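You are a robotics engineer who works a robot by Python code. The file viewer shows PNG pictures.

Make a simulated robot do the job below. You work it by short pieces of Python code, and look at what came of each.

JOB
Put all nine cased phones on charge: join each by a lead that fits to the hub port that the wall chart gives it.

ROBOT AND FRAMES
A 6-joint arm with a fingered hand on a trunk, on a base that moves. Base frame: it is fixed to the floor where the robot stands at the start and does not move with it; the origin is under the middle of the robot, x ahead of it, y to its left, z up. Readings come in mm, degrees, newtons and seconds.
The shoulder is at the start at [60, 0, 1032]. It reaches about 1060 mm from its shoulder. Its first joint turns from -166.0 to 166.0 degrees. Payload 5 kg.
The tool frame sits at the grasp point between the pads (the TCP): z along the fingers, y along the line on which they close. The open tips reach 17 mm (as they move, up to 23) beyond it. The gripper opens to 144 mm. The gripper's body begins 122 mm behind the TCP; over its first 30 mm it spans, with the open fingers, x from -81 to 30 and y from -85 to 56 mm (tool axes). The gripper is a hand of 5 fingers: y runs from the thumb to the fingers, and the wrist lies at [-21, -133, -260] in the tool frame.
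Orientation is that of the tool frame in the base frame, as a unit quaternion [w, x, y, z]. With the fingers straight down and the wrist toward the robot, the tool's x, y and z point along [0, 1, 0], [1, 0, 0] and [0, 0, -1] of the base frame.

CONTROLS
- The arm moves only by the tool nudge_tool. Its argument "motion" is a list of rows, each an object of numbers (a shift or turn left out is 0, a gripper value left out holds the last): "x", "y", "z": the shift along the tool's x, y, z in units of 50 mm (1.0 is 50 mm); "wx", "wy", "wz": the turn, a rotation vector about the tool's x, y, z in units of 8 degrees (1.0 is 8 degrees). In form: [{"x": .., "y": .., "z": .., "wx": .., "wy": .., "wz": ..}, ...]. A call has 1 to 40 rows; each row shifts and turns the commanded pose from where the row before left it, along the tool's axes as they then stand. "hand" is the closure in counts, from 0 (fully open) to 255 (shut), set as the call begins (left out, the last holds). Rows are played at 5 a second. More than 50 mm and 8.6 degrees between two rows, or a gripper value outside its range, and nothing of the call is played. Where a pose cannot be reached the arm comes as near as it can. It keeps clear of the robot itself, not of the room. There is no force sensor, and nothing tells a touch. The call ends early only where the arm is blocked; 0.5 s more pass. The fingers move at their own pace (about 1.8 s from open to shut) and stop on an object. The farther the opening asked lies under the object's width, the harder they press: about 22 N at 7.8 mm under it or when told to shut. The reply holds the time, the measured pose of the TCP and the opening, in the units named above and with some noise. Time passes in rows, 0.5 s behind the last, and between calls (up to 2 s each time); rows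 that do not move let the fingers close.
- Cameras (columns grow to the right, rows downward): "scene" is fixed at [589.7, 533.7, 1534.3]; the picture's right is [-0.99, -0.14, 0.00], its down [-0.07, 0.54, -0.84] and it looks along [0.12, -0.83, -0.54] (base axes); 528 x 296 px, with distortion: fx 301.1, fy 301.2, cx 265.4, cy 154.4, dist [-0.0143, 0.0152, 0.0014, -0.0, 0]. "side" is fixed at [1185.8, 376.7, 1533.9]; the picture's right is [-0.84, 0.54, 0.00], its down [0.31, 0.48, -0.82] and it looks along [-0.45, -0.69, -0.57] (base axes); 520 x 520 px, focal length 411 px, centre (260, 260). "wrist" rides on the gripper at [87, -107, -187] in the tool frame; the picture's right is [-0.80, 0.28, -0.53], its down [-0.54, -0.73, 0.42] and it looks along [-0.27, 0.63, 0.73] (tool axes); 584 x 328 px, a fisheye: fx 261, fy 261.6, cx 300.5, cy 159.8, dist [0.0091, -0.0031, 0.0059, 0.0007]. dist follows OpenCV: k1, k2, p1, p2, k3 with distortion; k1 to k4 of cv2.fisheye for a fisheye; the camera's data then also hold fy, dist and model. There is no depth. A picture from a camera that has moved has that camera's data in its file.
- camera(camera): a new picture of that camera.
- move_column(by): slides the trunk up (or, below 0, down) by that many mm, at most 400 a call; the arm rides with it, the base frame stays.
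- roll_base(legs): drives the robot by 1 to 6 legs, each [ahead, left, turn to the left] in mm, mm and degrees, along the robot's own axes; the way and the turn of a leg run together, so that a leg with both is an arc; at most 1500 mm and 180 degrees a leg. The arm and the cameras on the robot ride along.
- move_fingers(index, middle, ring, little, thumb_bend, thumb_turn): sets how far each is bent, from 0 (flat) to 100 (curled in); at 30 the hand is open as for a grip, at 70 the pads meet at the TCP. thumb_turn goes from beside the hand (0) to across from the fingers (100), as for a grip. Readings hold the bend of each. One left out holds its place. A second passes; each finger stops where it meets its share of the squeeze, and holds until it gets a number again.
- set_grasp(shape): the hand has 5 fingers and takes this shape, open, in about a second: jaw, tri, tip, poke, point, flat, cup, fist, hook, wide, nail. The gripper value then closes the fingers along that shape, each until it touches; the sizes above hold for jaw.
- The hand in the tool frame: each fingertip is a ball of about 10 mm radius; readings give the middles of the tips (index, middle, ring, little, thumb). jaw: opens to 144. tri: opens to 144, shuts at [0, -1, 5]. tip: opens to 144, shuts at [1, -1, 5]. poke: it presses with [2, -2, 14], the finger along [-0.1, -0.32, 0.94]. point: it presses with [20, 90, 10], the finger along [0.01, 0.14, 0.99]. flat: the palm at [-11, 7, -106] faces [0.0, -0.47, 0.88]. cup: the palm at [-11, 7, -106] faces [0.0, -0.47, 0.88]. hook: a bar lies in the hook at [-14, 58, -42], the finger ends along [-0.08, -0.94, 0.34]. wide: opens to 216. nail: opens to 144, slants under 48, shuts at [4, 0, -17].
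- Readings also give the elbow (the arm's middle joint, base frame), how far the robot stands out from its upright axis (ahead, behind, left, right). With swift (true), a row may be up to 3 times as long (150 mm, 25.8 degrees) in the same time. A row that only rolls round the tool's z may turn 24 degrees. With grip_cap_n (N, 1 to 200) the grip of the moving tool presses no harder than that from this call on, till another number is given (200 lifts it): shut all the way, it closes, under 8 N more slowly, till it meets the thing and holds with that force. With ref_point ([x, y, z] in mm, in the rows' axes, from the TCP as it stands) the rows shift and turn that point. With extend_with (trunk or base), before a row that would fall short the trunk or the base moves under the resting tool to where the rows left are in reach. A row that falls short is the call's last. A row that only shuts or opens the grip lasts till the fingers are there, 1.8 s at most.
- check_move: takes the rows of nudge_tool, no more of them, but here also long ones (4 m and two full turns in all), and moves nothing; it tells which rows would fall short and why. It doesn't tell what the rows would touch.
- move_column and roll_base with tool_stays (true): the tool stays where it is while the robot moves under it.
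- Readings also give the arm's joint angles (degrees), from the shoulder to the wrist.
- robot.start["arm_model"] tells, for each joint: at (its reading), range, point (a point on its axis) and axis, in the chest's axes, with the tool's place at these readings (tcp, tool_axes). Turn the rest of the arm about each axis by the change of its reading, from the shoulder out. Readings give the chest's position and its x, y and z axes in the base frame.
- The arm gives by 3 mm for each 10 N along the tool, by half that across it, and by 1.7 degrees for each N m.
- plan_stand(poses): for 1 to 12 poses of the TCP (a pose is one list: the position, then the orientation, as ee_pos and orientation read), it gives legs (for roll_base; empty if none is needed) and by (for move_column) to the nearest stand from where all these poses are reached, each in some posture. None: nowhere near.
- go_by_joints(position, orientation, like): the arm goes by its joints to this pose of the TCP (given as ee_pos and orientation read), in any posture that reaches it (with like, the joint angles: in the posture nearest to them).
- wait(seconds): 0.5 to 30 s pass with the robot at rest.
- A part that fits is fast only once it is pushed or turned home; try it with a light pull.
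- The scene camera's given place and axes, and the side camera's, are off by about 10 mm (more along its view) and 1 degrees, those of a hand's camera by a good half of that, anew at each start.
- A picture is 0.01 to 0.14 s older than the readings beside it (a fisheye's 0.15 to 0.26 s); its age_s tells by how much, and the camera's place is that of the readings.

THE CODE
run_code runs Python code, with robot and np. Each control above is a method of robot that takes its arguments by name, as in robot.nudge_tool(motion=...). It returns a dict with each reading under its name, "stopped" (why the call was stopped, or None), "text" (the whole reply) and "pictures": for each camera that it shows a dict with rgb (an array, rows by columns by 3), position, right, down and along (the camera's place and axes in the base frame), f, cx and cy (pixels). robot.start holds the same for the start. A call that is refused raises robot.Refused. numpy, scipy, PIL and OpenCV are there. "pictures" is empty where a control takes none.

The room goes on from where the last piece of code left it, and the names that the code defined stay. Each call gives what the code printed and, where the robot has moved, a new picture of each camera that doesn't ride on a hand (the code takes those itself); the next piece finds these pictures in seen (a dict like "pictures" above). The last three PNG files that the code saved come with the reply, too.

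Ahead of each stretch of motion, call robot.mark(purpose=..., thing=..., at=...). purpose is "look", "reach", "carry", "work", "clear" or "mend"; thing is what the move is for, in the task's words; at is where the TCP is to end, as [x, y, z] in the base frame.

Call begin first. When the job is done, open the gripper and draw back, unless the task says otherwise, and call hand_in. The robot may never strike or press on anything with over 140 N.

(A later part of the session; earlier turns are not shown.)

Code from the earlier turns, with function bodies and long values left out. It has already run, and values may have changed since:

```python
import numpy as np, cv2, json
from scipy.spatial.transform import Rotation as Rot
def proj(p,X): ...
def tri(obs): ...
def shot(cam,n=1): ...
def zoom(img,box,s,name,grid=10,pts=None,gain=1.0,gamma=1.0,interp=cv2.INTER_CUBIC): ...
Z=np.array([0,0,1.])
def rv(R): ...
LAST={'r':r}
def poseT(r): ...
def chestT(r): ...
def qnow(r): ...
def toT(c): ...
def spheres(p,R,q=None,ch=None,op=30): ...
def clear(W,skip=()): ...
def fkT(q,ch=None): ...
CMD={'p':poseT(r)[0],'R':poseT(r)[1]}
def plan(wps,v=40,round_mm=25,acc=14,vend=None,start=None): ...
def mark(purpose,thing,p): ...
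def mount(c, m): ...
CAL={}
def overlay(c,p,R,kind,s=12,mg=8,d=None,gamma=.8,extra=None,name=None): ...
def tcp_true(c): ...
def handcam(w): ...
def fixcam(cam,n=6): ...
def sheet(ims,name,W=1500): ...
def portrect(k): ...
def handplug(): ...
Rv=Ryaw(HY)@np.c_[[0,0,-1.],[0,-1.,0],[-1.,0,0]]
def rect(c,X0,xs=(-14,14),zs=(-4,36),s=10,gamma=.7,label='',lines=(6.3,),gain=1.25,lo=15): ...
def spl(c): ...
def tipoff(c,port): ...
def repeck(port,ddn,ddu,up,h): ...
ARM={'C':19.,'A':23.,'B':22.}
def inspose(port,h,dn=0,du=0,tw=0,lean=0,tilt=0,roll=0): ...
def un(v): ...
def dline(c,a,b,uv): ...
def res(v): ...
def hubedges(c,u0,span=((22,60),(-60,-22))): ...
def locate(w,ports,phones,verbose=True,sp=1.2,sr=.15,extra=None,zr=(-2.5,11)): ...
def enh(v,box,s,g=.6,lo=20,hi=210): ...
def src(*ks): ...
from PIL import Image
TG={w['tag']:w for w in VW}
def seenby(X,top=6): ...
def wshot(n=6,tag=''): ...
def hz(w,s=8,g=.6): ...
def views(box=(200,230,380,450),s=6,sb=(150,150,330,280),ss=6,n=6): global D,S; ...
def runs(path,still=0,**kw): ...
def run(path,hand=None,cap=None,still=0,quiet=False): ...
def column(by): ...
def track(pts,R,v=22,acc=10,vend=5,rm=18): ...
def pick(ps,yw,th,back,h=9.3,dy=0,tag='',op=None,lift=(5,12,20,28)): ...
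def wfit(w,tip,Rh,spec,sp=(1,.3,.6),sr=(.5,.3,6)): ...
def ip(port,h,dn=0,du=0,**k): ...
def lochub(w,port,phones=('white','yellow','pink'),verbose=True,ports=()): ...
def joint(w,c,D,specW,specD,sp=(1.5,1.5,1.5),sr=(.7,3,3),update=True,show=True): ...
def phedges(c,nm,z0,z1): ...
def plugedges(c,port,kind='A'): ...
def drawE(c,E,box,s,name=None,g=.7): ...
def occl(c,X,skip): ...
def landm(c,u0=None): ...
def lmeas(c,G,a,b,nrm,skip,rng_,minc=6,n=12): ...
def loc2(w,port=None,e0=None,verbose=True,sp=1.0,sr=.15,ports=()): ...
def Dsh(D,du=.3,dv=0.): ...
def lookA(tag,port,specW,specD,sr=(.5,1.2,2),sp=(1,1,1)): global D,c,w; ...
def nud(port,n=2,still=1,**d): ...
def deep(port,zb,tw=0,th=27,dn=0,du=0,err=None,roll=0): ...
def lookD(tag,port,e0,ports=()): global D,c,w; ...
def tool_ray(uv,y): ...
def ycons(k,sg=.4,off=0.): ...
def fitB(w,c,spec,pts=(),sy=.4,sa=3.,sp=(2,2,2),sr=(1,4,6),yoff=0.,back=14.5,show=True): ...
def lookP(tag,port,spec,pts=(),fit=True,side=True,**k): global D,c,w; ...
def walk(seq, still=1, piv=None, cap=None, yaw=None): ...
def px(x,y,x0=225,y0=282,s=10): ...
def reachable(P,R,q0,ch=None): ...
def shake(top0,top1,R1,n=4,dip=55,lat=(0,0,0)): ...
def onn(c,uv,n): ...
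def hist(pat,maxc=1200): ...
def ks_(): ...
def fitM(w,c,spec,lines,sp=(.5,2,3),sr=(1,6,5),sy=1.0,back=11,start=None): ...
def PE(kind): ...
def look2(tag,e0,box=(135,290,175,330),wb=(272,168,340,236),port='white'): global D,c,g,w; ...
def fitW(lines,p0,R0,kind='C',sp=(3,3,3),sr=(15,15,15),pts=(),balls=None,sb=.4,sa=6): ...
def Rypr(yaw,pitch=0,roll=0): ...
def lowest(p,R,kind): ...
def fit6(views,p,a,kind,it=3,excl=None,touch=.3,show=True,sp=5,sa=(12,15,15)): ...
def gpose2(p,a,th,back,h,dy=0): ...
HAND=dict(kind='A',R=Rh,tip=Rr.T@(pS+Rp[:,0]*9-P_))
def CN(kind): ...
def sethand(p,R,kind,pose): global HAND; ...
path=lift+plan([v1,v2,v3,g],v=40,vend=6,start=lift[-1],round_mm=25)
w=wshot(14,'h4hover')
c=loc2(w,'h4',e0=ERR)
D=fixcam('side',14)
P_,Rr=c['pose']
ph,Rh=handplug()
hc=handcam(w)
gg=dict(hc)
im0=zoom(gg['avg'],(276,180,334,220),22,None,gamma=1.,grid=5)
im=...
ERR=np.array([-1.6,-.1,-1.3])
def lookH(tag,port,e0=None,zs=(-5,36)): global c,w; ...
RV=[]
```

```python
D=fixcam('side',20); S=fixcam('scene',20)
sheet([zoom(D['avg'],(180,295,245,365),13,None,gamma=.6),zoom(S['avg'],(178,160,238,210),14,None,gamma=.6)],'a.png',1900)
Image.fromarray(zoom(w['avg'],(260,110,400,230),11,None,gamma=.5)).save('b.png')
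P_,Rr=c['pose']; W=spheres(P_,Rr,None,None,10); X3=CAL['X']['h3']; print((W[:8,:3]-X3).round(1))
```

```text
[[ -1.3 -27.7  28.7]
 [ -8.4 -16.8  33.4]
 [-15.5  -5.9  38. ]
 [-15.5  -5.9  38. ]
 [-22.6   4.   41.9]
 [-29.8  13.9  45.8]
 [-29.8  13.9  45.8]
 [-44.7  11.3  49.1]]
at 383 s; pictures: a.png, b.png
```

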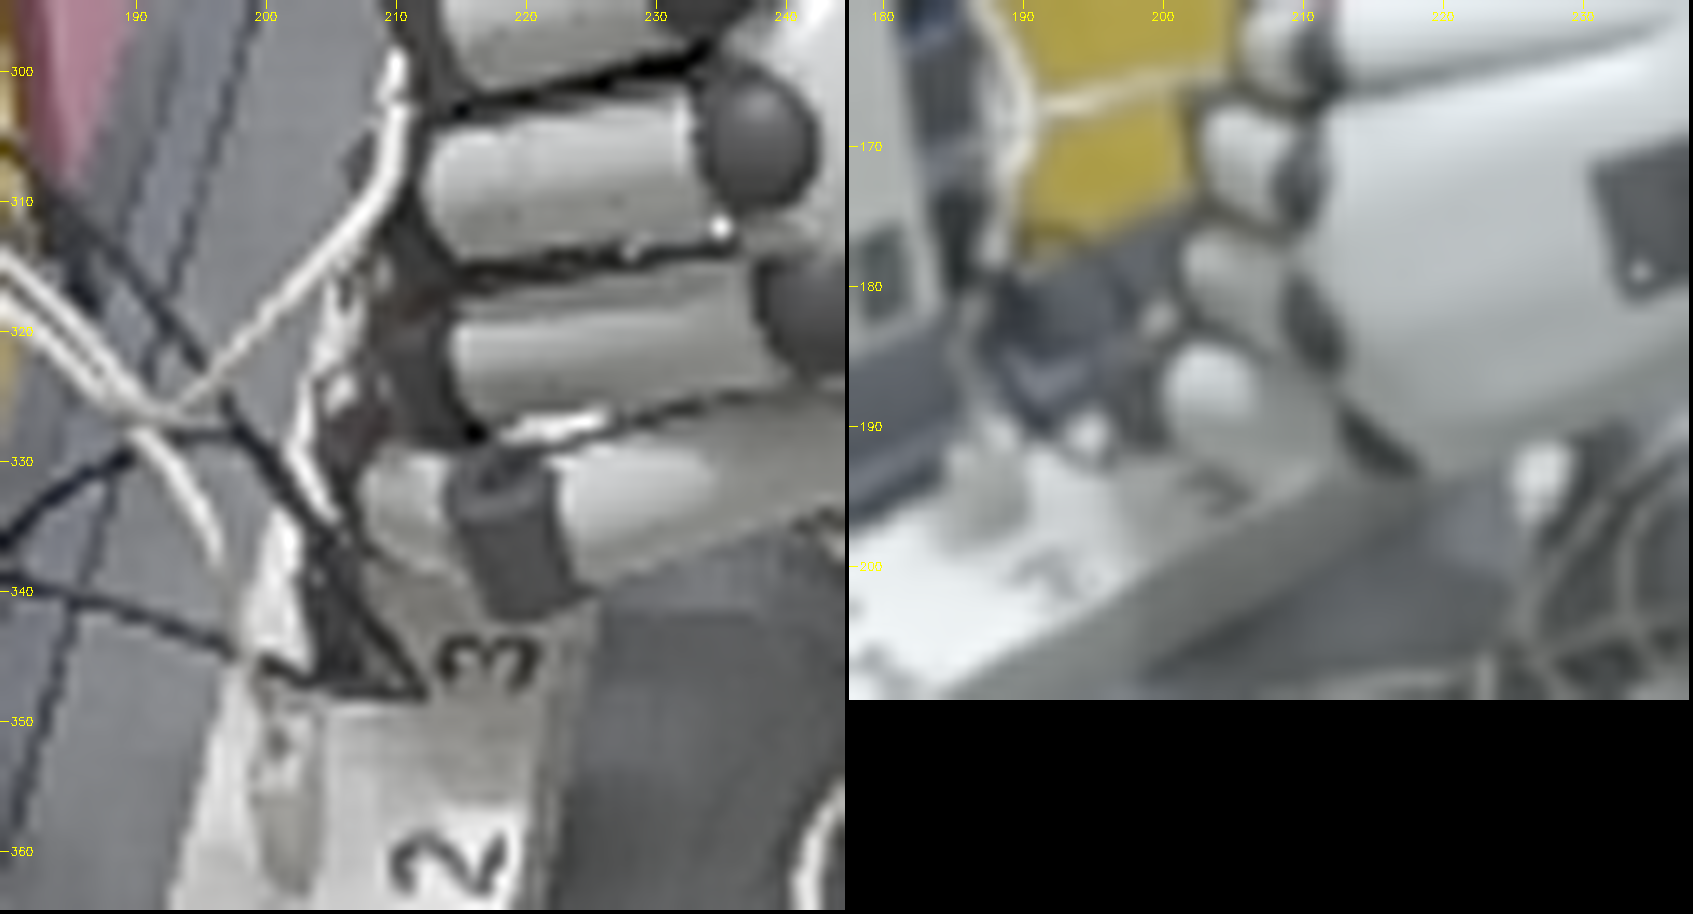

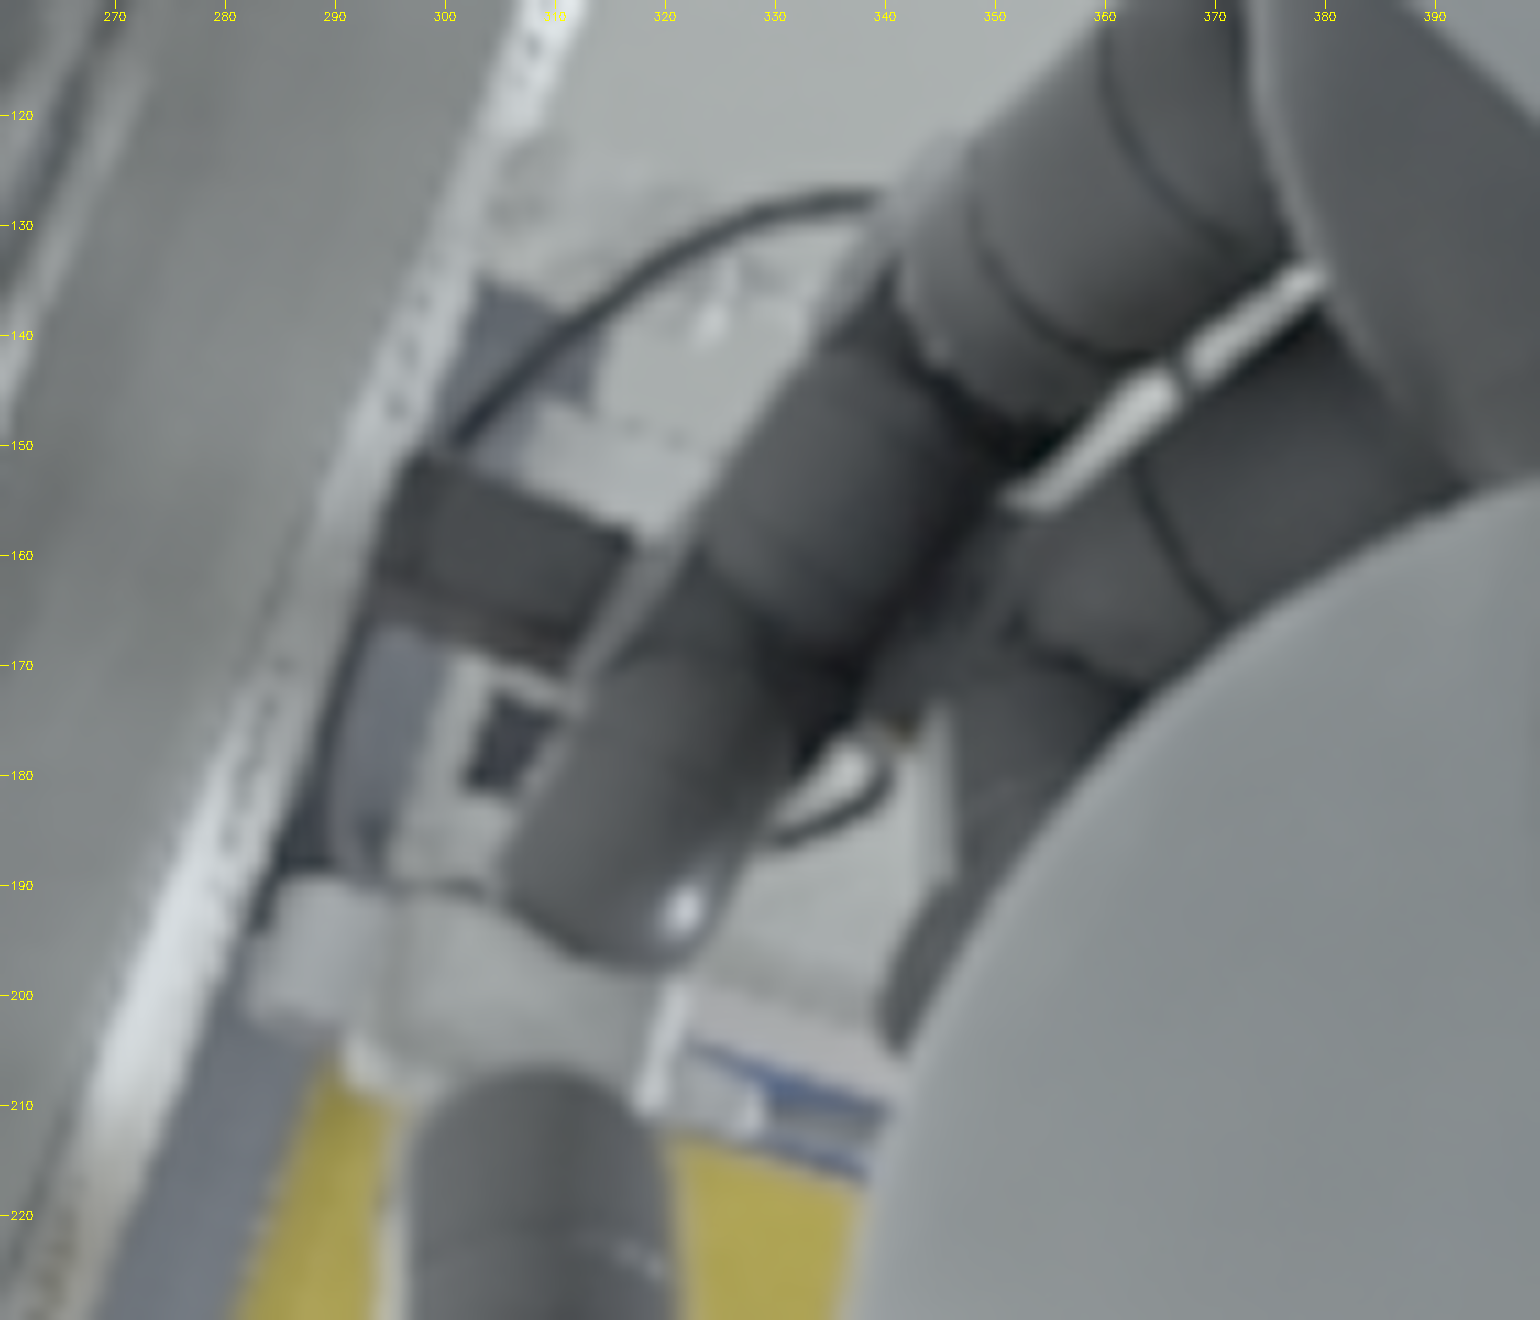

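```python
print(LAST['r']['text'][:1500]); r=LAST['r']; print(fkT(qnow(r),chestT(r))[0]-CMD['p'], qnow(r))
r0=TG['h4hover']['r']; print(fkT(qnow(r0),chestT(r0))[0]-TG['h4hover']['cmd'][0],qnow(r0), CMD['p']-TG['h4hover']['cmd'][0])
cs=[tcp_true(mount(toT(shot('wrist',1)),CAL['W']))[0]-CMD['p'] for i in range(10)]; print(np.mean(cs,0).round(2),np.std(cs,0).round(2))
print(tcp_true(mount(TG['h4hover'],CAL['W']))[0]-TG['h4hover']['cmd'][0])
w=wshot(16,'h4a2'); c=loc2(w,'h4',e0=ERR); tipoff(c,'h4')
```

```text
t: 383.4
ee_pos: [907.6, -264.2, 895.0]
orientation: [0.522, 0.274, 0.791, -0.164]
gripper_width: 10.4
shape: nail
bend: [74.0, 100.0, 100.0, 100.0, 52.0, 100.0]
fingertips: [[3.4, 13.9, -15.9], [-12.4, -3.1, -83.7], [-35.9, -7.2, -92.7], [-52.1, -8.3, -100.6], [3.1, -16.5, -18.4]]
joint angles: [34.8, 20.8, 0.0, 128.5, -34.1, -58.0, -34.4]
elbow: [443.7, -92.6, 1352.5]
joints allow a turn about the tool's z of: [270.0, -50.0]
trunk travel left (down, up): [-441.0, 149.0]
robot x, y, heading: [249.9, -2.5, -0.2]
stands out: [679.0, 319.0, 319.0, 319.0]
chest position: [249.0, -0.4, 1031.9]
chest axes: [[1.0, -0.003, -0.0003], [0.003, 1.0, 0.0003], [0.0003, -0.0003, 1.0]]
[-2.73  0.23 -0.69] [ 34.8  20.8 128.5 -34.1 -58.  -34.4]
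[-1.75  0.65 -2.77] [ 33.9  18.6 129.  -34.7 -54.3 -36.1] [  1.49   0.4  -10.22]
[-2.92 -0.14 -0.72] [0. 0. 0.]
[-1.33  0.12 -1.65]
loc-cmd [-3.12 -0.04  1.07] [0.28 0.24 0.37] read-cmd [-2.04 -0.24 -1.03] sd [0.43 0.29 0.15] {'greenT': 0.2, 'pinkL0': -0.0, 'pinkL1': -0.0, 'h2bN': -0.0, 'h3bF': 0.4, 'h3bN': 0.2, 'hub180': -0.0, 'hub260': 0.1, 'hub340': -0.1, 'hub420': 0.0} {}
tip-socket [-1.6   0.06  4.03] lat 0.86 along -1.36 plug rot [0.3 0.2 0.4]
at 383 s; pictures: none, as the robot has not moved
```

```python
P_,Rr=c['pose']; ft=np.array(LAST['r']['fingertips']); W=spheres(P_,Rr,None,None,6)
def circ(cam,B,r):
    d=B-cam['position']; d/=np.linalg.norm(d); a=np.cross(d,Z); a/=np.linalg.norm(a); b=np.cross(d,a); t=np.linspace(0,2*np.pi,40); return B+r*(np.cos(t)[:,None]*a+np.sin(t)[:,None]*b)
def draw(cam,box,s,polys,gamma=.6):
    im=zoom(cam['avg'],box,s,None,gamma=gamma); im2=im.copy()
    for f,col in polys: cv2.polylines(im2,[np.round(((proj(cam,f)-[box[0],box[1]]+.5)*s-.5)*16).astype(np.int32)],True,col,1,cv2.LINE_AA,4)
    return [im,im2]
def boxp(port):
    X0=CAL['X'][port]; return [(X0+np.array([[-3.9,-7.8,z],[3.9,-7.8,z],[3.9,7.8,z],[-3.9,7.8,z]]),(0,255,0)) for z in(0,23.3)]
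ims=[]
for cam,box,s in((Dsh(D),(192,312,232,352),20),(c,(290,110,390,205),9)):
    ims+=draw(cam,box,s,[(circ(cam,W[i,:3],11),(255,0,0)) for i in(0,1,2,4,5)]+boxp('h3'))
sheet(ims,'a.png',1900)
```

```text
at 383 s; pictures: a.png
```

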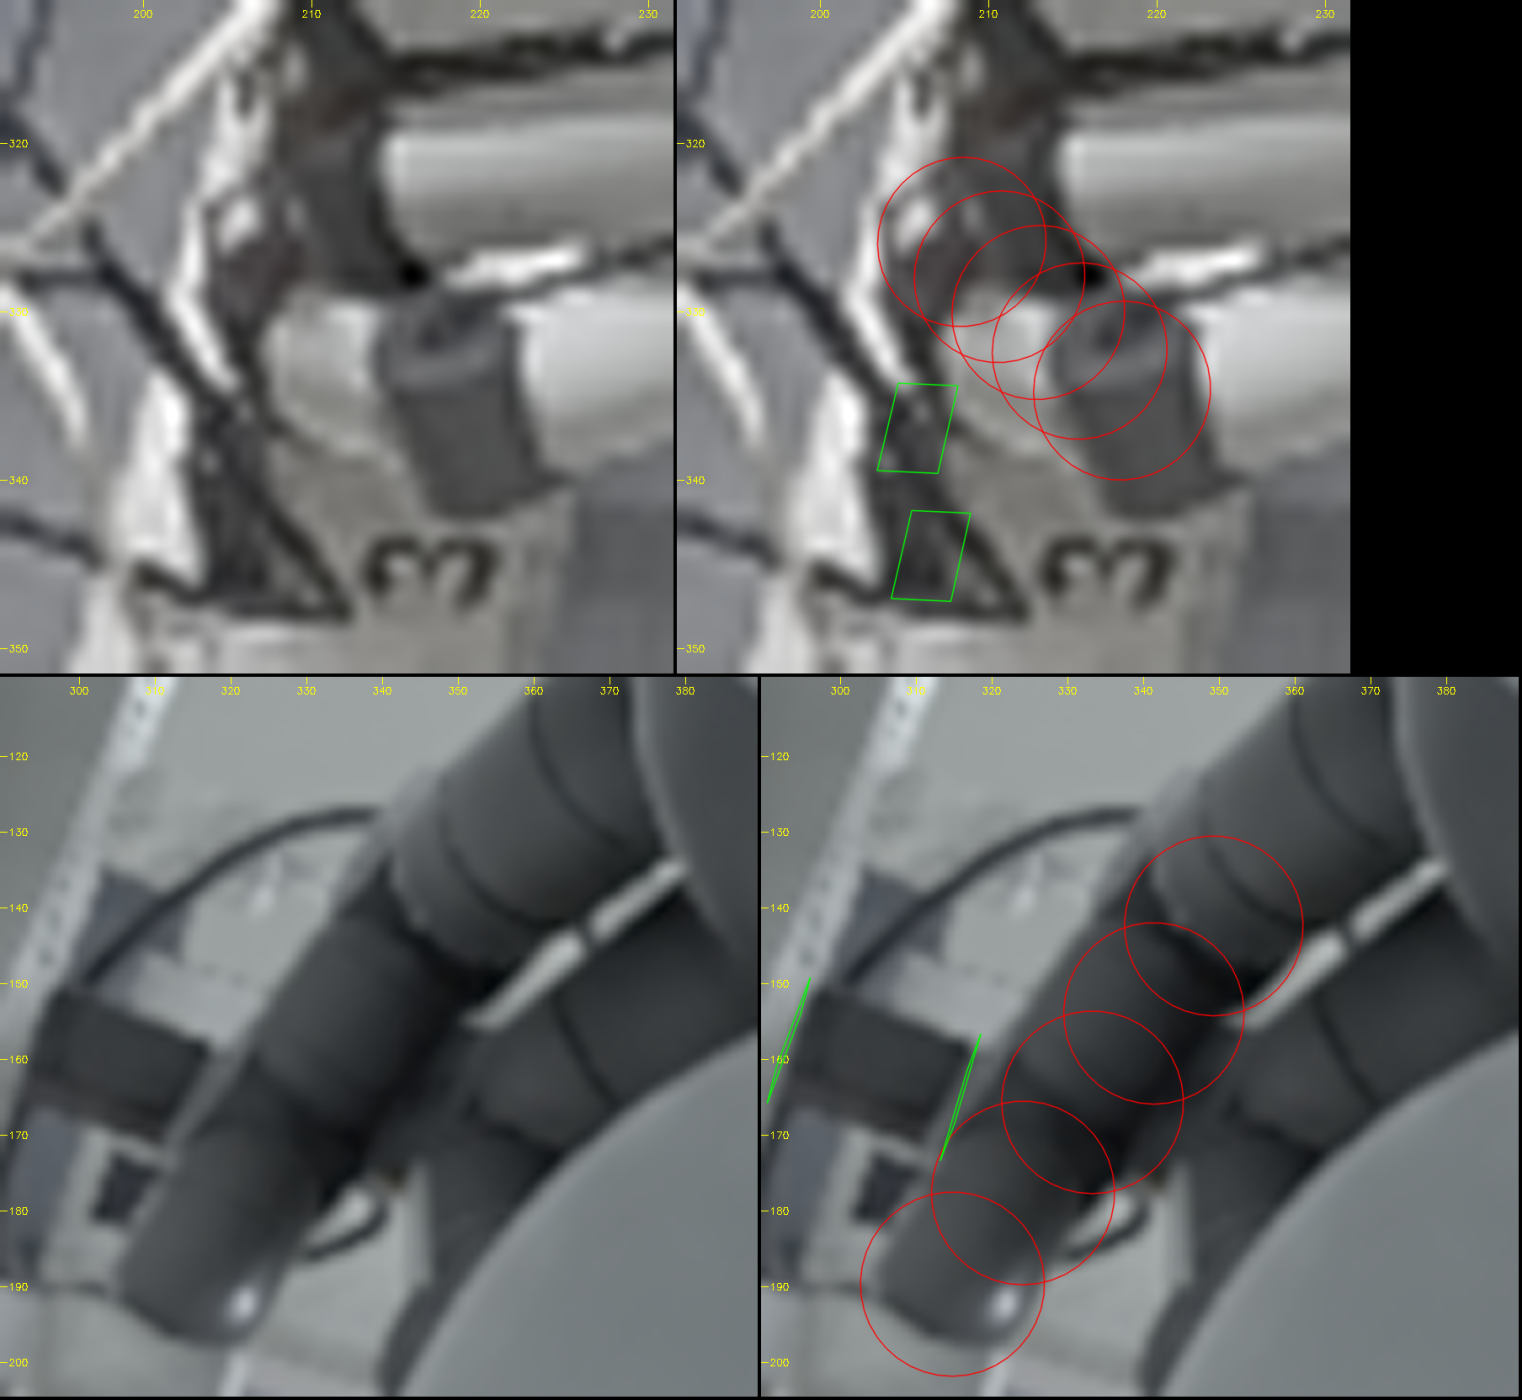

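```python
DIP,e=tri([(Dsh(D),(210.3,333)),(c,(330.5,163))]); PIP,e2=tri([(Dsh(D),(218.5,335.5)),(c,(353,137))])
dip,pip=Rr.T@(DIP-P_),Rr.T@(PIP-P_); print(dip.round(1),pip.round(1),e,e2,(DIP-X3).round(1),(PIP-X3).round(1))
def idxclear(pose,port,r=10.,err=np.zeros(3),fi=None):
    p,R=pose; X0=CAL['X'][port]; fi=ft[0] if fi is None else np.array(fi); o=fi-ft[0]
    pts=np.r_[np.linspace(fi,dip+o*.8,12),np.linspace(dip+o*.8,pip+o*.4,12)]@R.T+p+err-X0
    d1=np.linalg.norm(np.maximum(0,np.abs(pts-[0,0,11.6])-[3.9,7.8,11.6]),axis=1); d2=np.hypot(np.hypot(pts[:,0],pts[:,1]),np.maximum(0,pts[:,2]-31.3))-2.5
    return round(d1.min()-r,1),round(d2.min()-r,1)
print('now',idxclear((P_,Rr),'h3'))
for h in(-1.5,-9.5):
  for tw,ln,tl in((0,0,0),(5,0,0),(5,-4,0),(5,-4,4),(7,-4,3),(9,-4,3),(11,0,0),(11,0,4),(14,0,3)):
    P=inspose('h4',h,tw=tw,lean=ln,tilt=tl); print(h,tw,ln,tl,idxclear(P,'h3'),clear(spheres(*P,None,None,10))['table'])
```

```text
[  1.5  43.4 -26.3] [ -1.2  63.5 -51.1] [array([-0.05, -0.08]), array([-0.07, -0.15])] [array([0.11, 0.26]), array([0.25, 0.59])] [-10.4  -0.5  35.4] [-32.1  19.4  48.2]
now (np.float64(0.9), np.float64(-1.7))
-1.5 0 0 0 (np.float64(-4.6), np.float64(-4.0)) (18.1, 76)
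-1.5 5 0 0 (np.float64(-2.7), np.float64(-0.4)) (18.1, 76)
-1.5 5 -4 0 (np.float64(-1.5), np.float64(1.7)) (4.1, 77)
-1.5 5 -4 4 (np.float64(0.6), np.float64(2.5)) (-5.1, 77)
-1.5 7 -4 3 (np.float64(1.0), np.float64(3.7)) (-2.8, 77)
-1.5 9 -4 3 (np.float64(2.0), np.float64(5.1)) (-2.8, 77)
-1.5 11 0 0 (np.float64(0.3), np.float64(3.9)) (18.1, 76)
-1.5 11 0 4 (np.float64(2.3), np.float64(4.8)) (8.4, 77)
-1.5 14 0 3 (np.float64(3.2), np.float64(6.6)) (10.7, 77)
-9.5 0 0 0 (np.float64(-7.5), np.float64(-4.0)) (10.1, 76)
-9.5 5 0 0 (np.float64(-4.3), np.float64(-0.4)) (10.1, 76)
-9.5 5 -4 0 (np.float64(-2.3), np.float64(1.7)) (-3.9, 77)
-9.5 5 -4 4 (np.float64(-1.6), np.float64(2.5)) (-13.1, 77)
-9.5 7 -4 3 (np.float64(-0.6), np.float64(3.7)) (-10.8, 77)
-9.5 9 -4 3 (np.float64(0.7), np.float64(5.1)) (-10.8, 77)
-9.5 11 0 0 (np.float64(-0.6), np.float64(3.9)) (10.1, 76)
-9.5 11 0 4 (np.float64(0.2), np.float64(4.7)) (0.4, 77)
-9.5 14 0 3 (np.float64(1.8), np.float64(6.6)) (2.7, 77)
at 383 s; pictures: none, as the robot has not moved
```

```python
mark('work','hub plug of lead 7 into port 4',ip('h4',-9,tw=12)[0])
ERR=np.array([-1.4,0,-1.4])
run([ip('h4',2.6,tw=4),ip('h4',2.,tw=8,tilt=1),ip('h4',1.4,tw=8,tilt=1)],still=1,quiet=True); lookH('h4b','h4')
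D=fixcam('side',20); P_,Rr=c['pose']; ph,Rh=handplug(); print(idxclear((P_,Rr),'h3'))
sheet([overlay(Dsh(D),P_+Rr@ph,Rr@Rh,'A',s=20,mg=10,extra=[portrect('h4')],gamma=.6)],'b.png',1900)
```

```text
h4b err [-2.47  0.59 -1.69] sd [0.46 0.32 0.66] read [-1.6  1.  -3.5] w 9.3 [  4.8  14.9 -15.1] [  3.1 -16.5 -18.4] balls [[-2.9, 16.3, 24.8], [-1.0, -15.3, 26.4]]
tip-socket [-1.2   0.67  1.2 ] lat 1.26 along -0.54 plug rot [1.2 0.3 8. ]
(np.float64(1.4), np.float64(2.7))
at 384 s; pictures: scene, side, a.png, b.png
```

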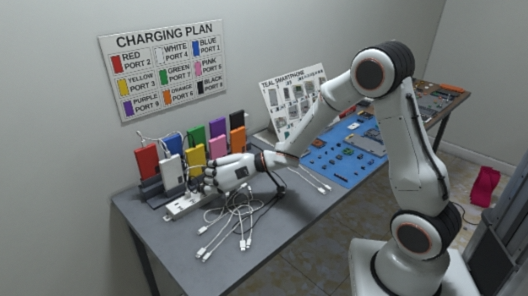

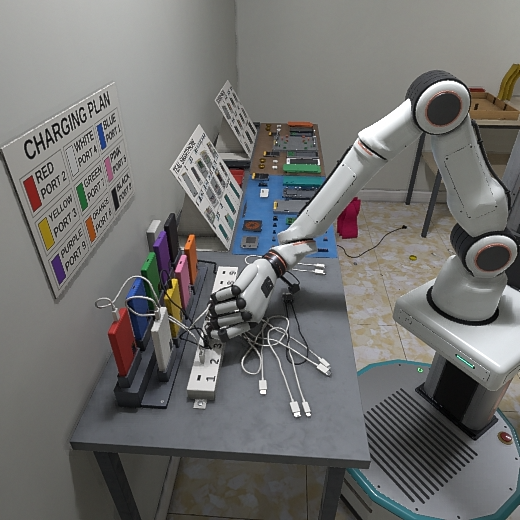

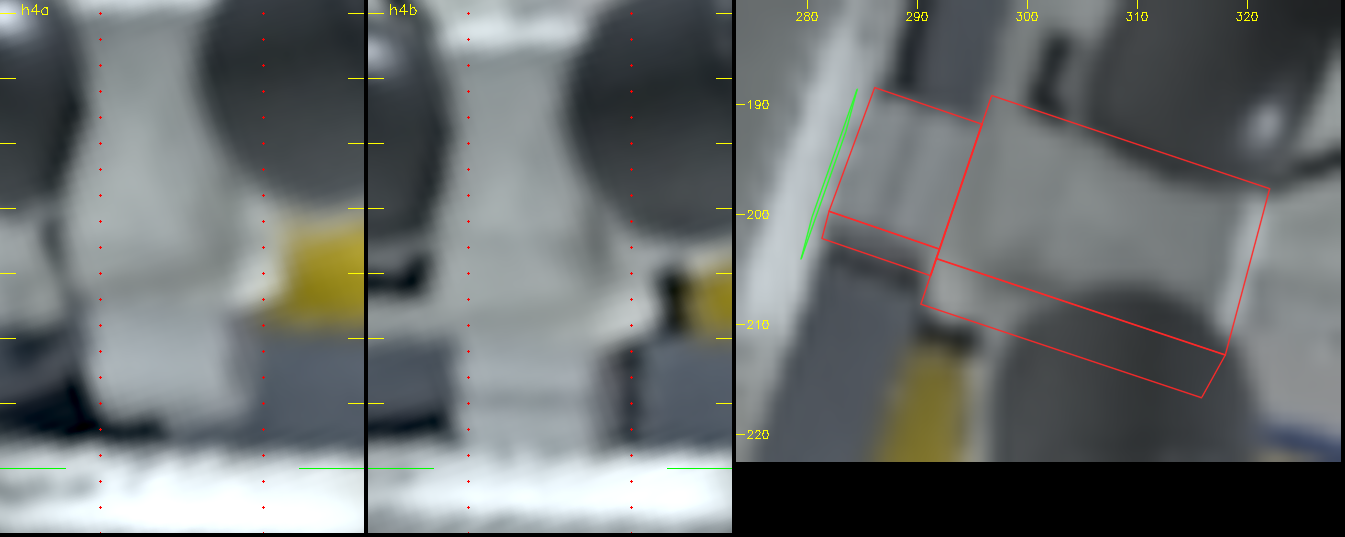

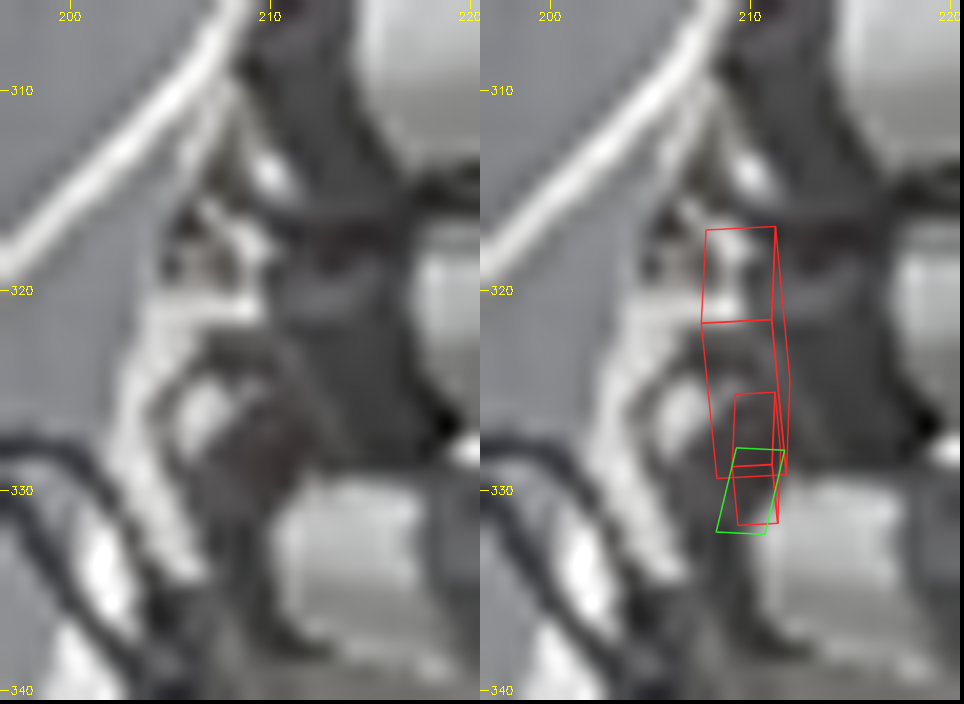

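```python
lum=D['avg']@np.array([.299,.587,.114]); print(np.round(lum[314:325,203:214]).astype(int))
E=PE('A'); H1=dict(HAND); Dd=Dsh(D)
HAND['tip']=HAND['tip']+2.5*np.array([-.38,.47,.8]); HAND['R']=Rot.from_rotvec(np.radians(1.5)*HAND['R'][:,0]).as_matrix()@HAND['R']
print(np.degrees(rv(Rr@HAND['R']@Rv.T)).round(1))
ims=fitM(w,c,[('mF',0.15,0.85,1),('mN',0.2,0.85,1),('bN',0.8,0.94,1),('bR',0.15,0.7,0)],[(Dd,*E['fr'],(209.6,321),.35),(Dd,*E['fr'],(209.8,318.5),.4),(Dd,*E['rb'],(208,321.6),.4),(Dd,*E['ax'],(207.6,317),.5),(c,*E['te'],(282.8,196),1.)],sp=(1,2,3),sr=(1,2.5,2),sy=.7,back=13.5); tipoff(c,'h4')
sheet(ims,'a.png',1900)
```

```text
[[124  78  87 136  47  41  99 215  73  24  30]
 [ 85  93 112  91  43  35  51 128  96  37  30]
 [ 90  97  89  42 122  48  38  40  49  40  35]
 [ 95 101  50  20  65 130 143  40  17  22  21]
 [ 94 102  59  82  68  73 190 102  32  26  18]
 [ 92 117  39  85  63  45 109  35  34  36  21]
 [ 89 124 108 122 117  82 129  41  45  53  55]
 [ 88 167 180 177 185 188 212  64  47  55  53]
 [ 82 173 172 140  76  68  71  52  31  27  26]
 [117 185 176 131  38  31  39  41  51  30  27]
 [166 185 168  60  42  26  34  27  46  36  26]]
[1.2 0.4 6.5]
fit [ 1.42  0.89 -0.7  -0.13 -2.52 -2.14  0.15] sd [0.14 0.41 0.52 0.98 1.69 1.15] [{'mF': (6, 0.02), 'mN': (4, -0.13), 'bN': (4, 0.28), 'bR': (6, -0.05)}] extra [-0.4 -0.  -0.1  0.9 -0.  -0.7] tip [26.44 -0.59 -4.12] rot [ 1.4  0.7 -1.2]
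tip-socket [ 0.54  2.07 -0.06] lat 1.31 along 1.69 plug rot [3.3 3.  6.7]
at 384 s; pictures: a.png
```

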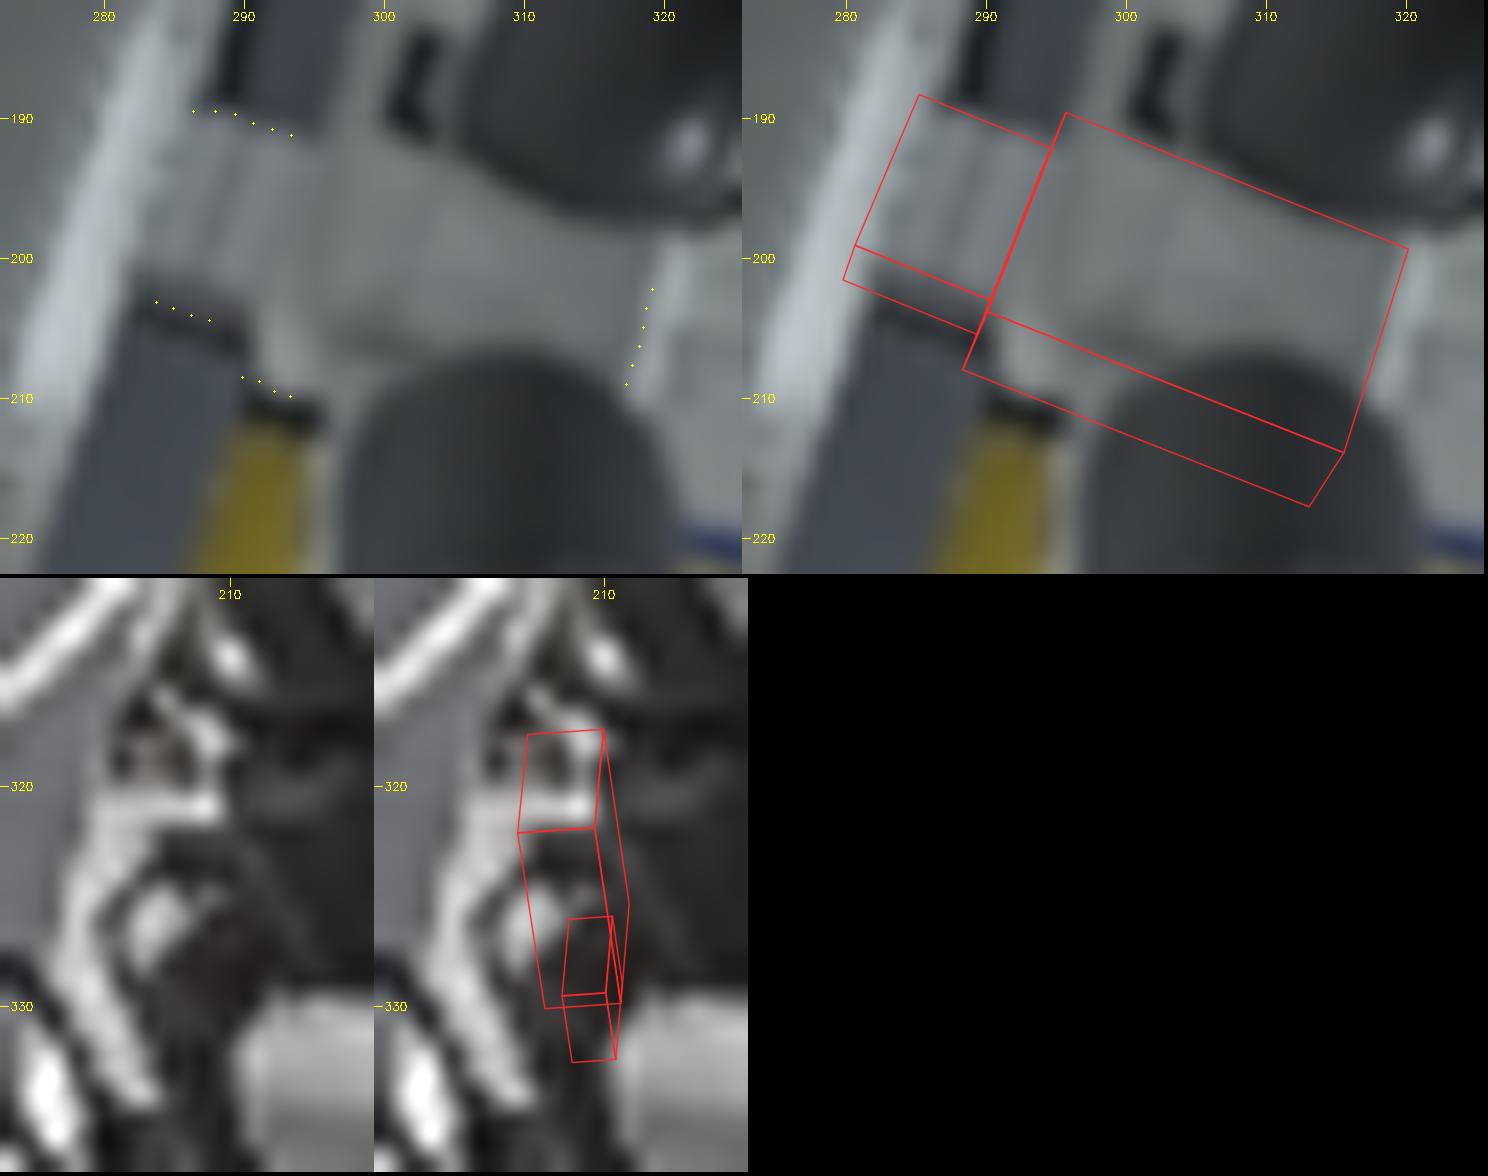

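```python
HAND['R']=Rot.from_matrix([HAND['R'],Rot.from_rotvec(np.radians(1.5)*H1['R'][:,0]).as_matrix()@H1['R']]).mean().as_matrix()
HAND['tip']=Rr.T@(CAL['X']['h4']+[1.2,2.4,1.2]-P_); print(HAND['tip'],np.degrees(rv(Rr@HAND['R']@Rv.T)).round(1))
ERR=np.array([-1.9,1.0,-1.6]); kw=dict(tw=4.5,tilt=1,lean=1)
for h in(1.4,-2.5): print(idxclear(inspose('h4',h,**kw),'h3'),clear(spheres(*inspose('h4',h,**kw),None,None,10))['table'])
run([ip('h4',1.6,.4,.8,**kw),ip('h4',1.4,0,0,**kw),ip('h4',1.2,0,0,**kw)],still=1,quiet=True); lookH('h4c','h4')
```

```text
[25.01 -0.3  -3.98] [2.2 1.7 6.6]
(np.float64(1.8), np.float64(3.4)) (20.1, 76)
(np.float64(-0.0), np.float64(3.4)) (16.2, 76)
h4c err [-2.5  -0.35 -2.22] sd [0.4  0.28 0.14] read [-0.9  0.2 -3.7] w 9.4 [  3.7  13.6 -15.1] [  3.1 -16.5 -18.4] balls [[-3.9, 11.9, 24.9], [-3.7, -18.4, 26.1]]
tip-socket [-0.69 -1.26  0.63] lat -0.61 along -1.3 plug rot [1.3 1.3 4.5]
at 385 s; pictures: scene, side, a.png
```

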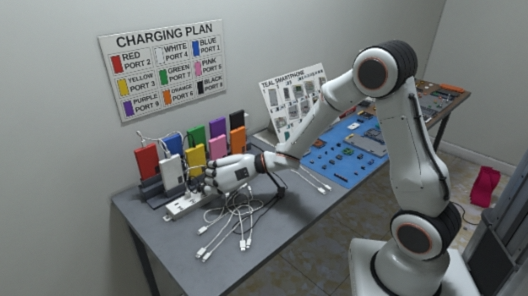

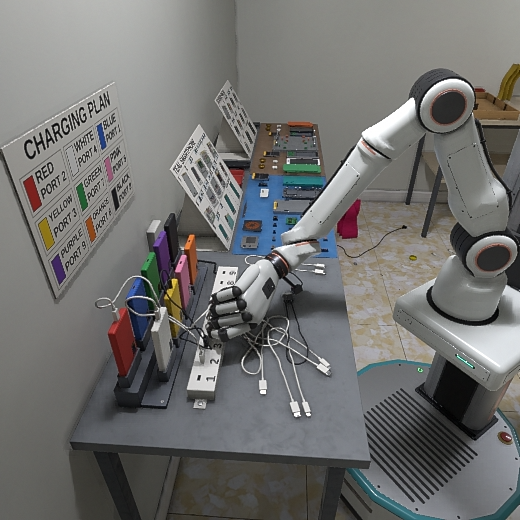

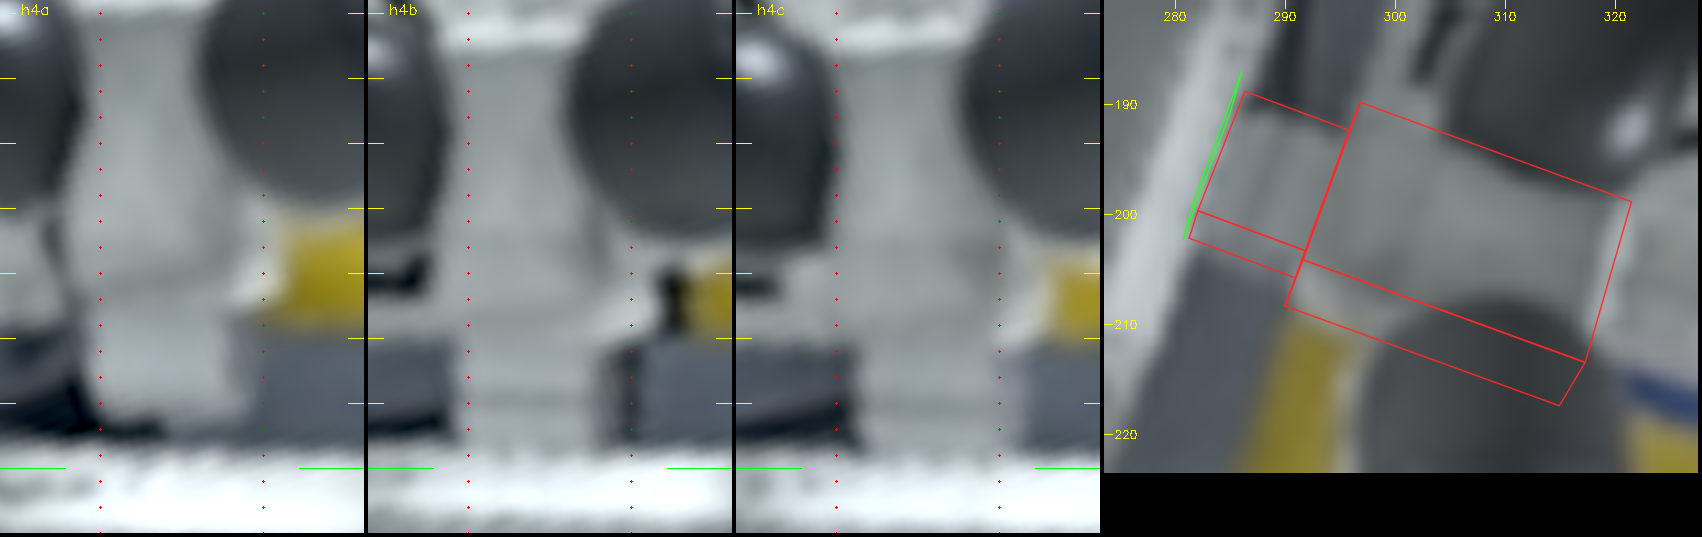

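```python
D=fixcam('side',24); Dd=Dsh(D); lum=D['avg']@np.array([.299,.587,.114]); print(np.round(lum[313:325,203:214]).astype(int))
P_,Rr=c['pose']; ph,Rh=handplug()
sheet([overlay(Dd,P_+Rr@ph,Rr@Rh,'A',s=24,mg=7,extra=[portrect('h4')],gamma=.6),zoom(np.clip((w['avg']-30)*1.7,0,255),(276,180,334,220),16,None,gamma=1.,grid=5)],'b.png',1900)
```

```text
[[230 224 128 194 218  70  63  53  77  27  25]
 [230 133  80 226 137  40  61  56 117  42  24]
 [110  81 109 211  67  45  55  37  45  48  31]
 [ 88  90 115 119  37  79  49 111  43  23  37]
 [ 96  97 177  57  71 143  74 223 153  40  22]
 [ 94  94 194  95  77 130  56 153  53  20  22]
 [ 89 105 201 166 109  96  41  43  22  31  25]
 [ 86 124 206 211 170  84  88  58  36  40  56]
 [ 91 174 195 200 153 125 124 114  42  48  53]
 [ 86 177 190 204 103  51  44  46  62  34  29]
 [110 187 198 192  64  33  27  32  59  39  31]
 [155 199 160  79 103 107  35  37  33  47  35]]
at 385 s; pictures: b.png
```

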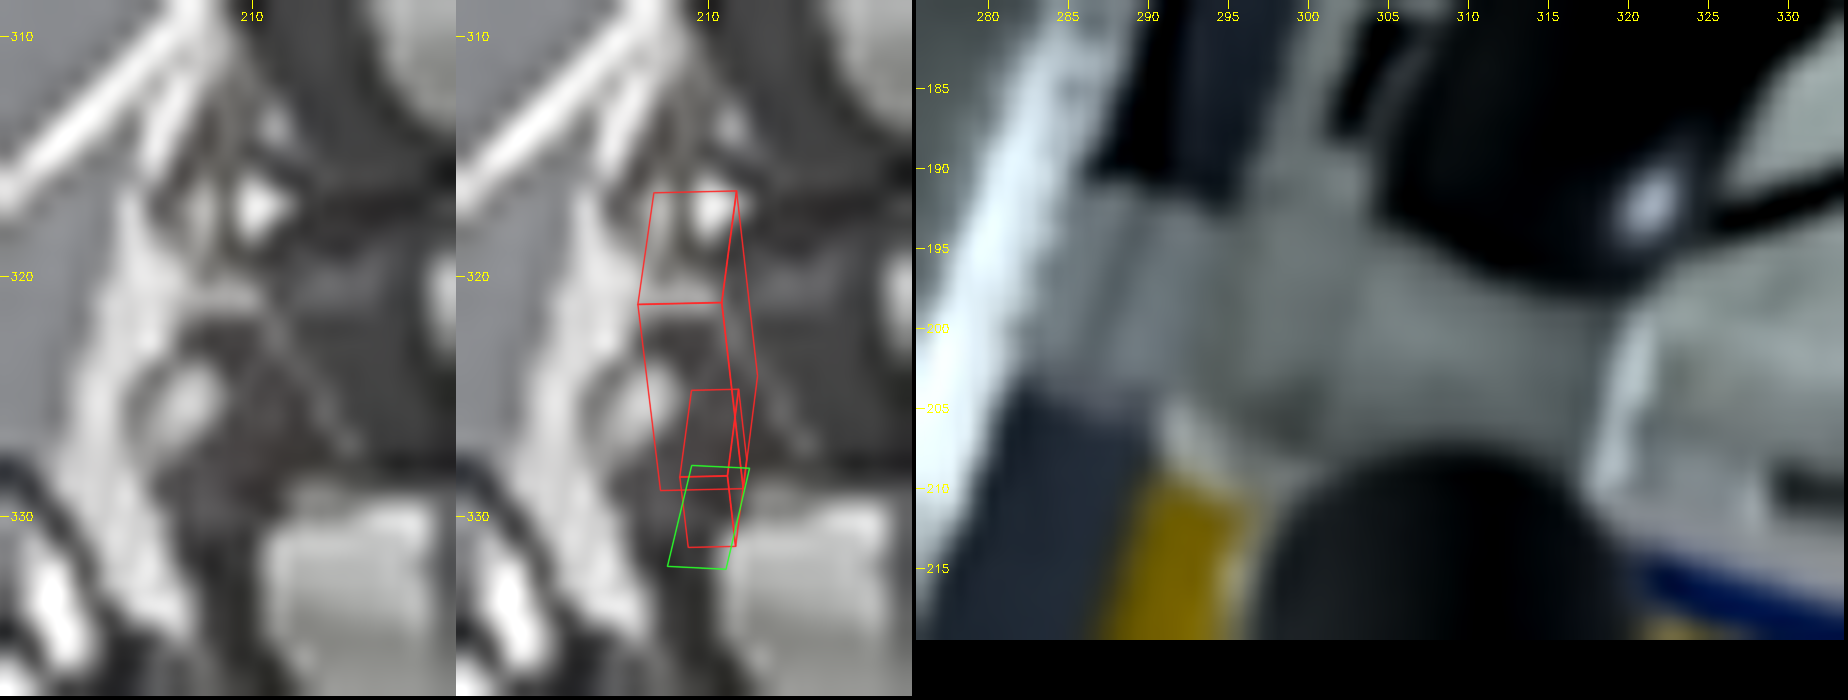

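```python
HAND['tip']=HAND['tip']+np.array([0,-1.3,0]); ERR=np.array([-2.5,-.6,-2.2]); kw=dict(tw=5,tilt=1,lean=1)
run([ip('h4',1.0,0,0,**kw),ip('h4',.8,0,0,**kw)],still=1,quiet=True); lookH('h4d','h4')
```

```text
h4d err [-3.17  0.08 -2.29] sd [0.44 0.29 0.14] read [-1.   0.1 -4.2] w 9.4 [  3.7  13.6 -15.1] [  3.1 -16.5 -18.4] balls [[-4.2, 15.1, 25.1], [-3.7, -15.1, 26.3]]
tip-socket [-0.8   0.72  0.78] lat 1.05 along -0.23 plug rot [1.2 1.3 5.1]
at 386 s; pictures: scene, side, a.png
```

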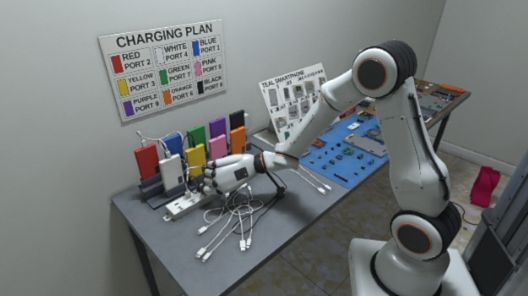

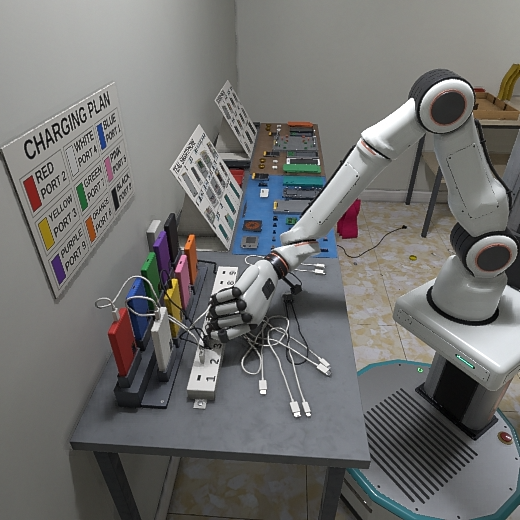

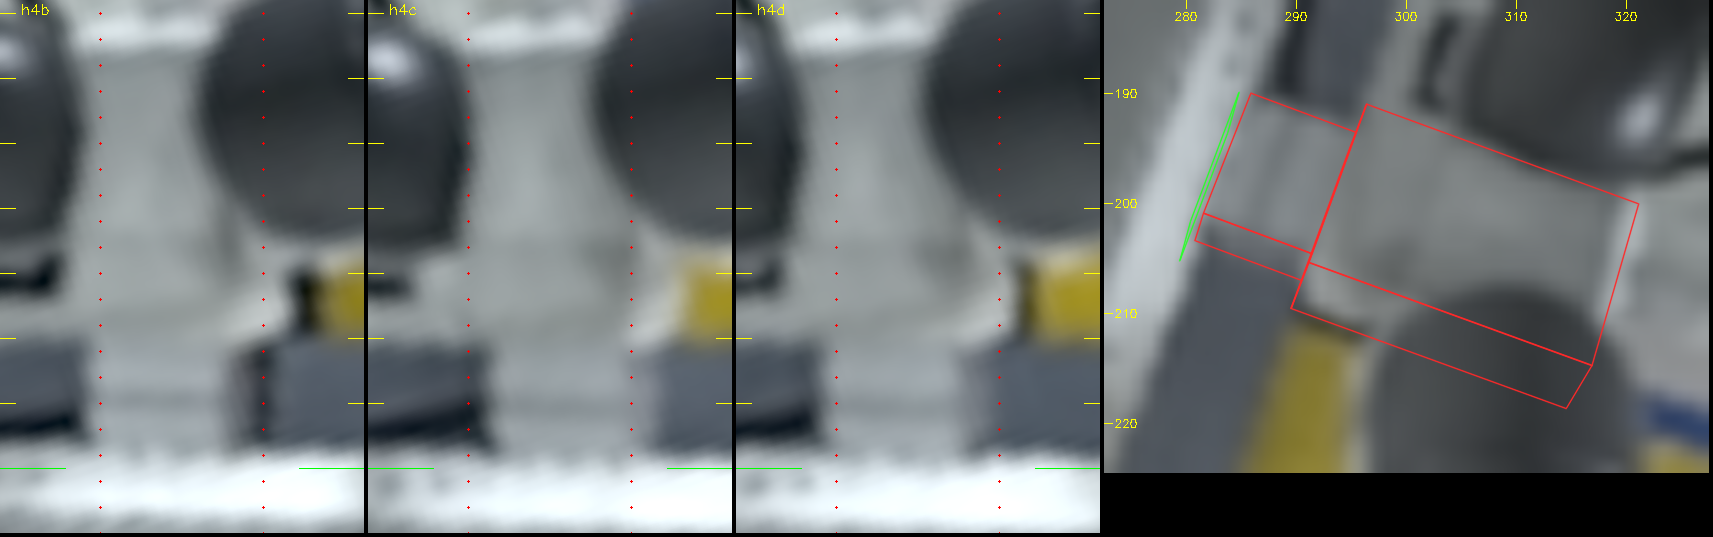

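```python
ERR=np.array([-3.3,-.1,-2.2])
run([ip('h4',.6,0,0,**kw),ip('h4',-.4,0,0,**kw),ip('h4',-1.6,0,0,**kw),ip('h4',-2.8,0,0,**kw)],still=1,quiet=True); lookH('h4e','h4')
```

```text
h4e err [-4.58  0.74 -1.19] sd [0.51 0.33 0.67] read [-2.1  1.2 -2.3] w 9.3 [  4.   14.  -16.8] [  2.2 -16.8 -18.7] balls [[-6.6, 15.5, 23.0], [-4.2, -15.3, 24.7]]
tip-socket [-1.42  0.86 -1.7 ] lat 1.53 along -0.64 plug rot [1.2 1.4 5.2]
at 387 s; pictures: scene, side, a.png
```

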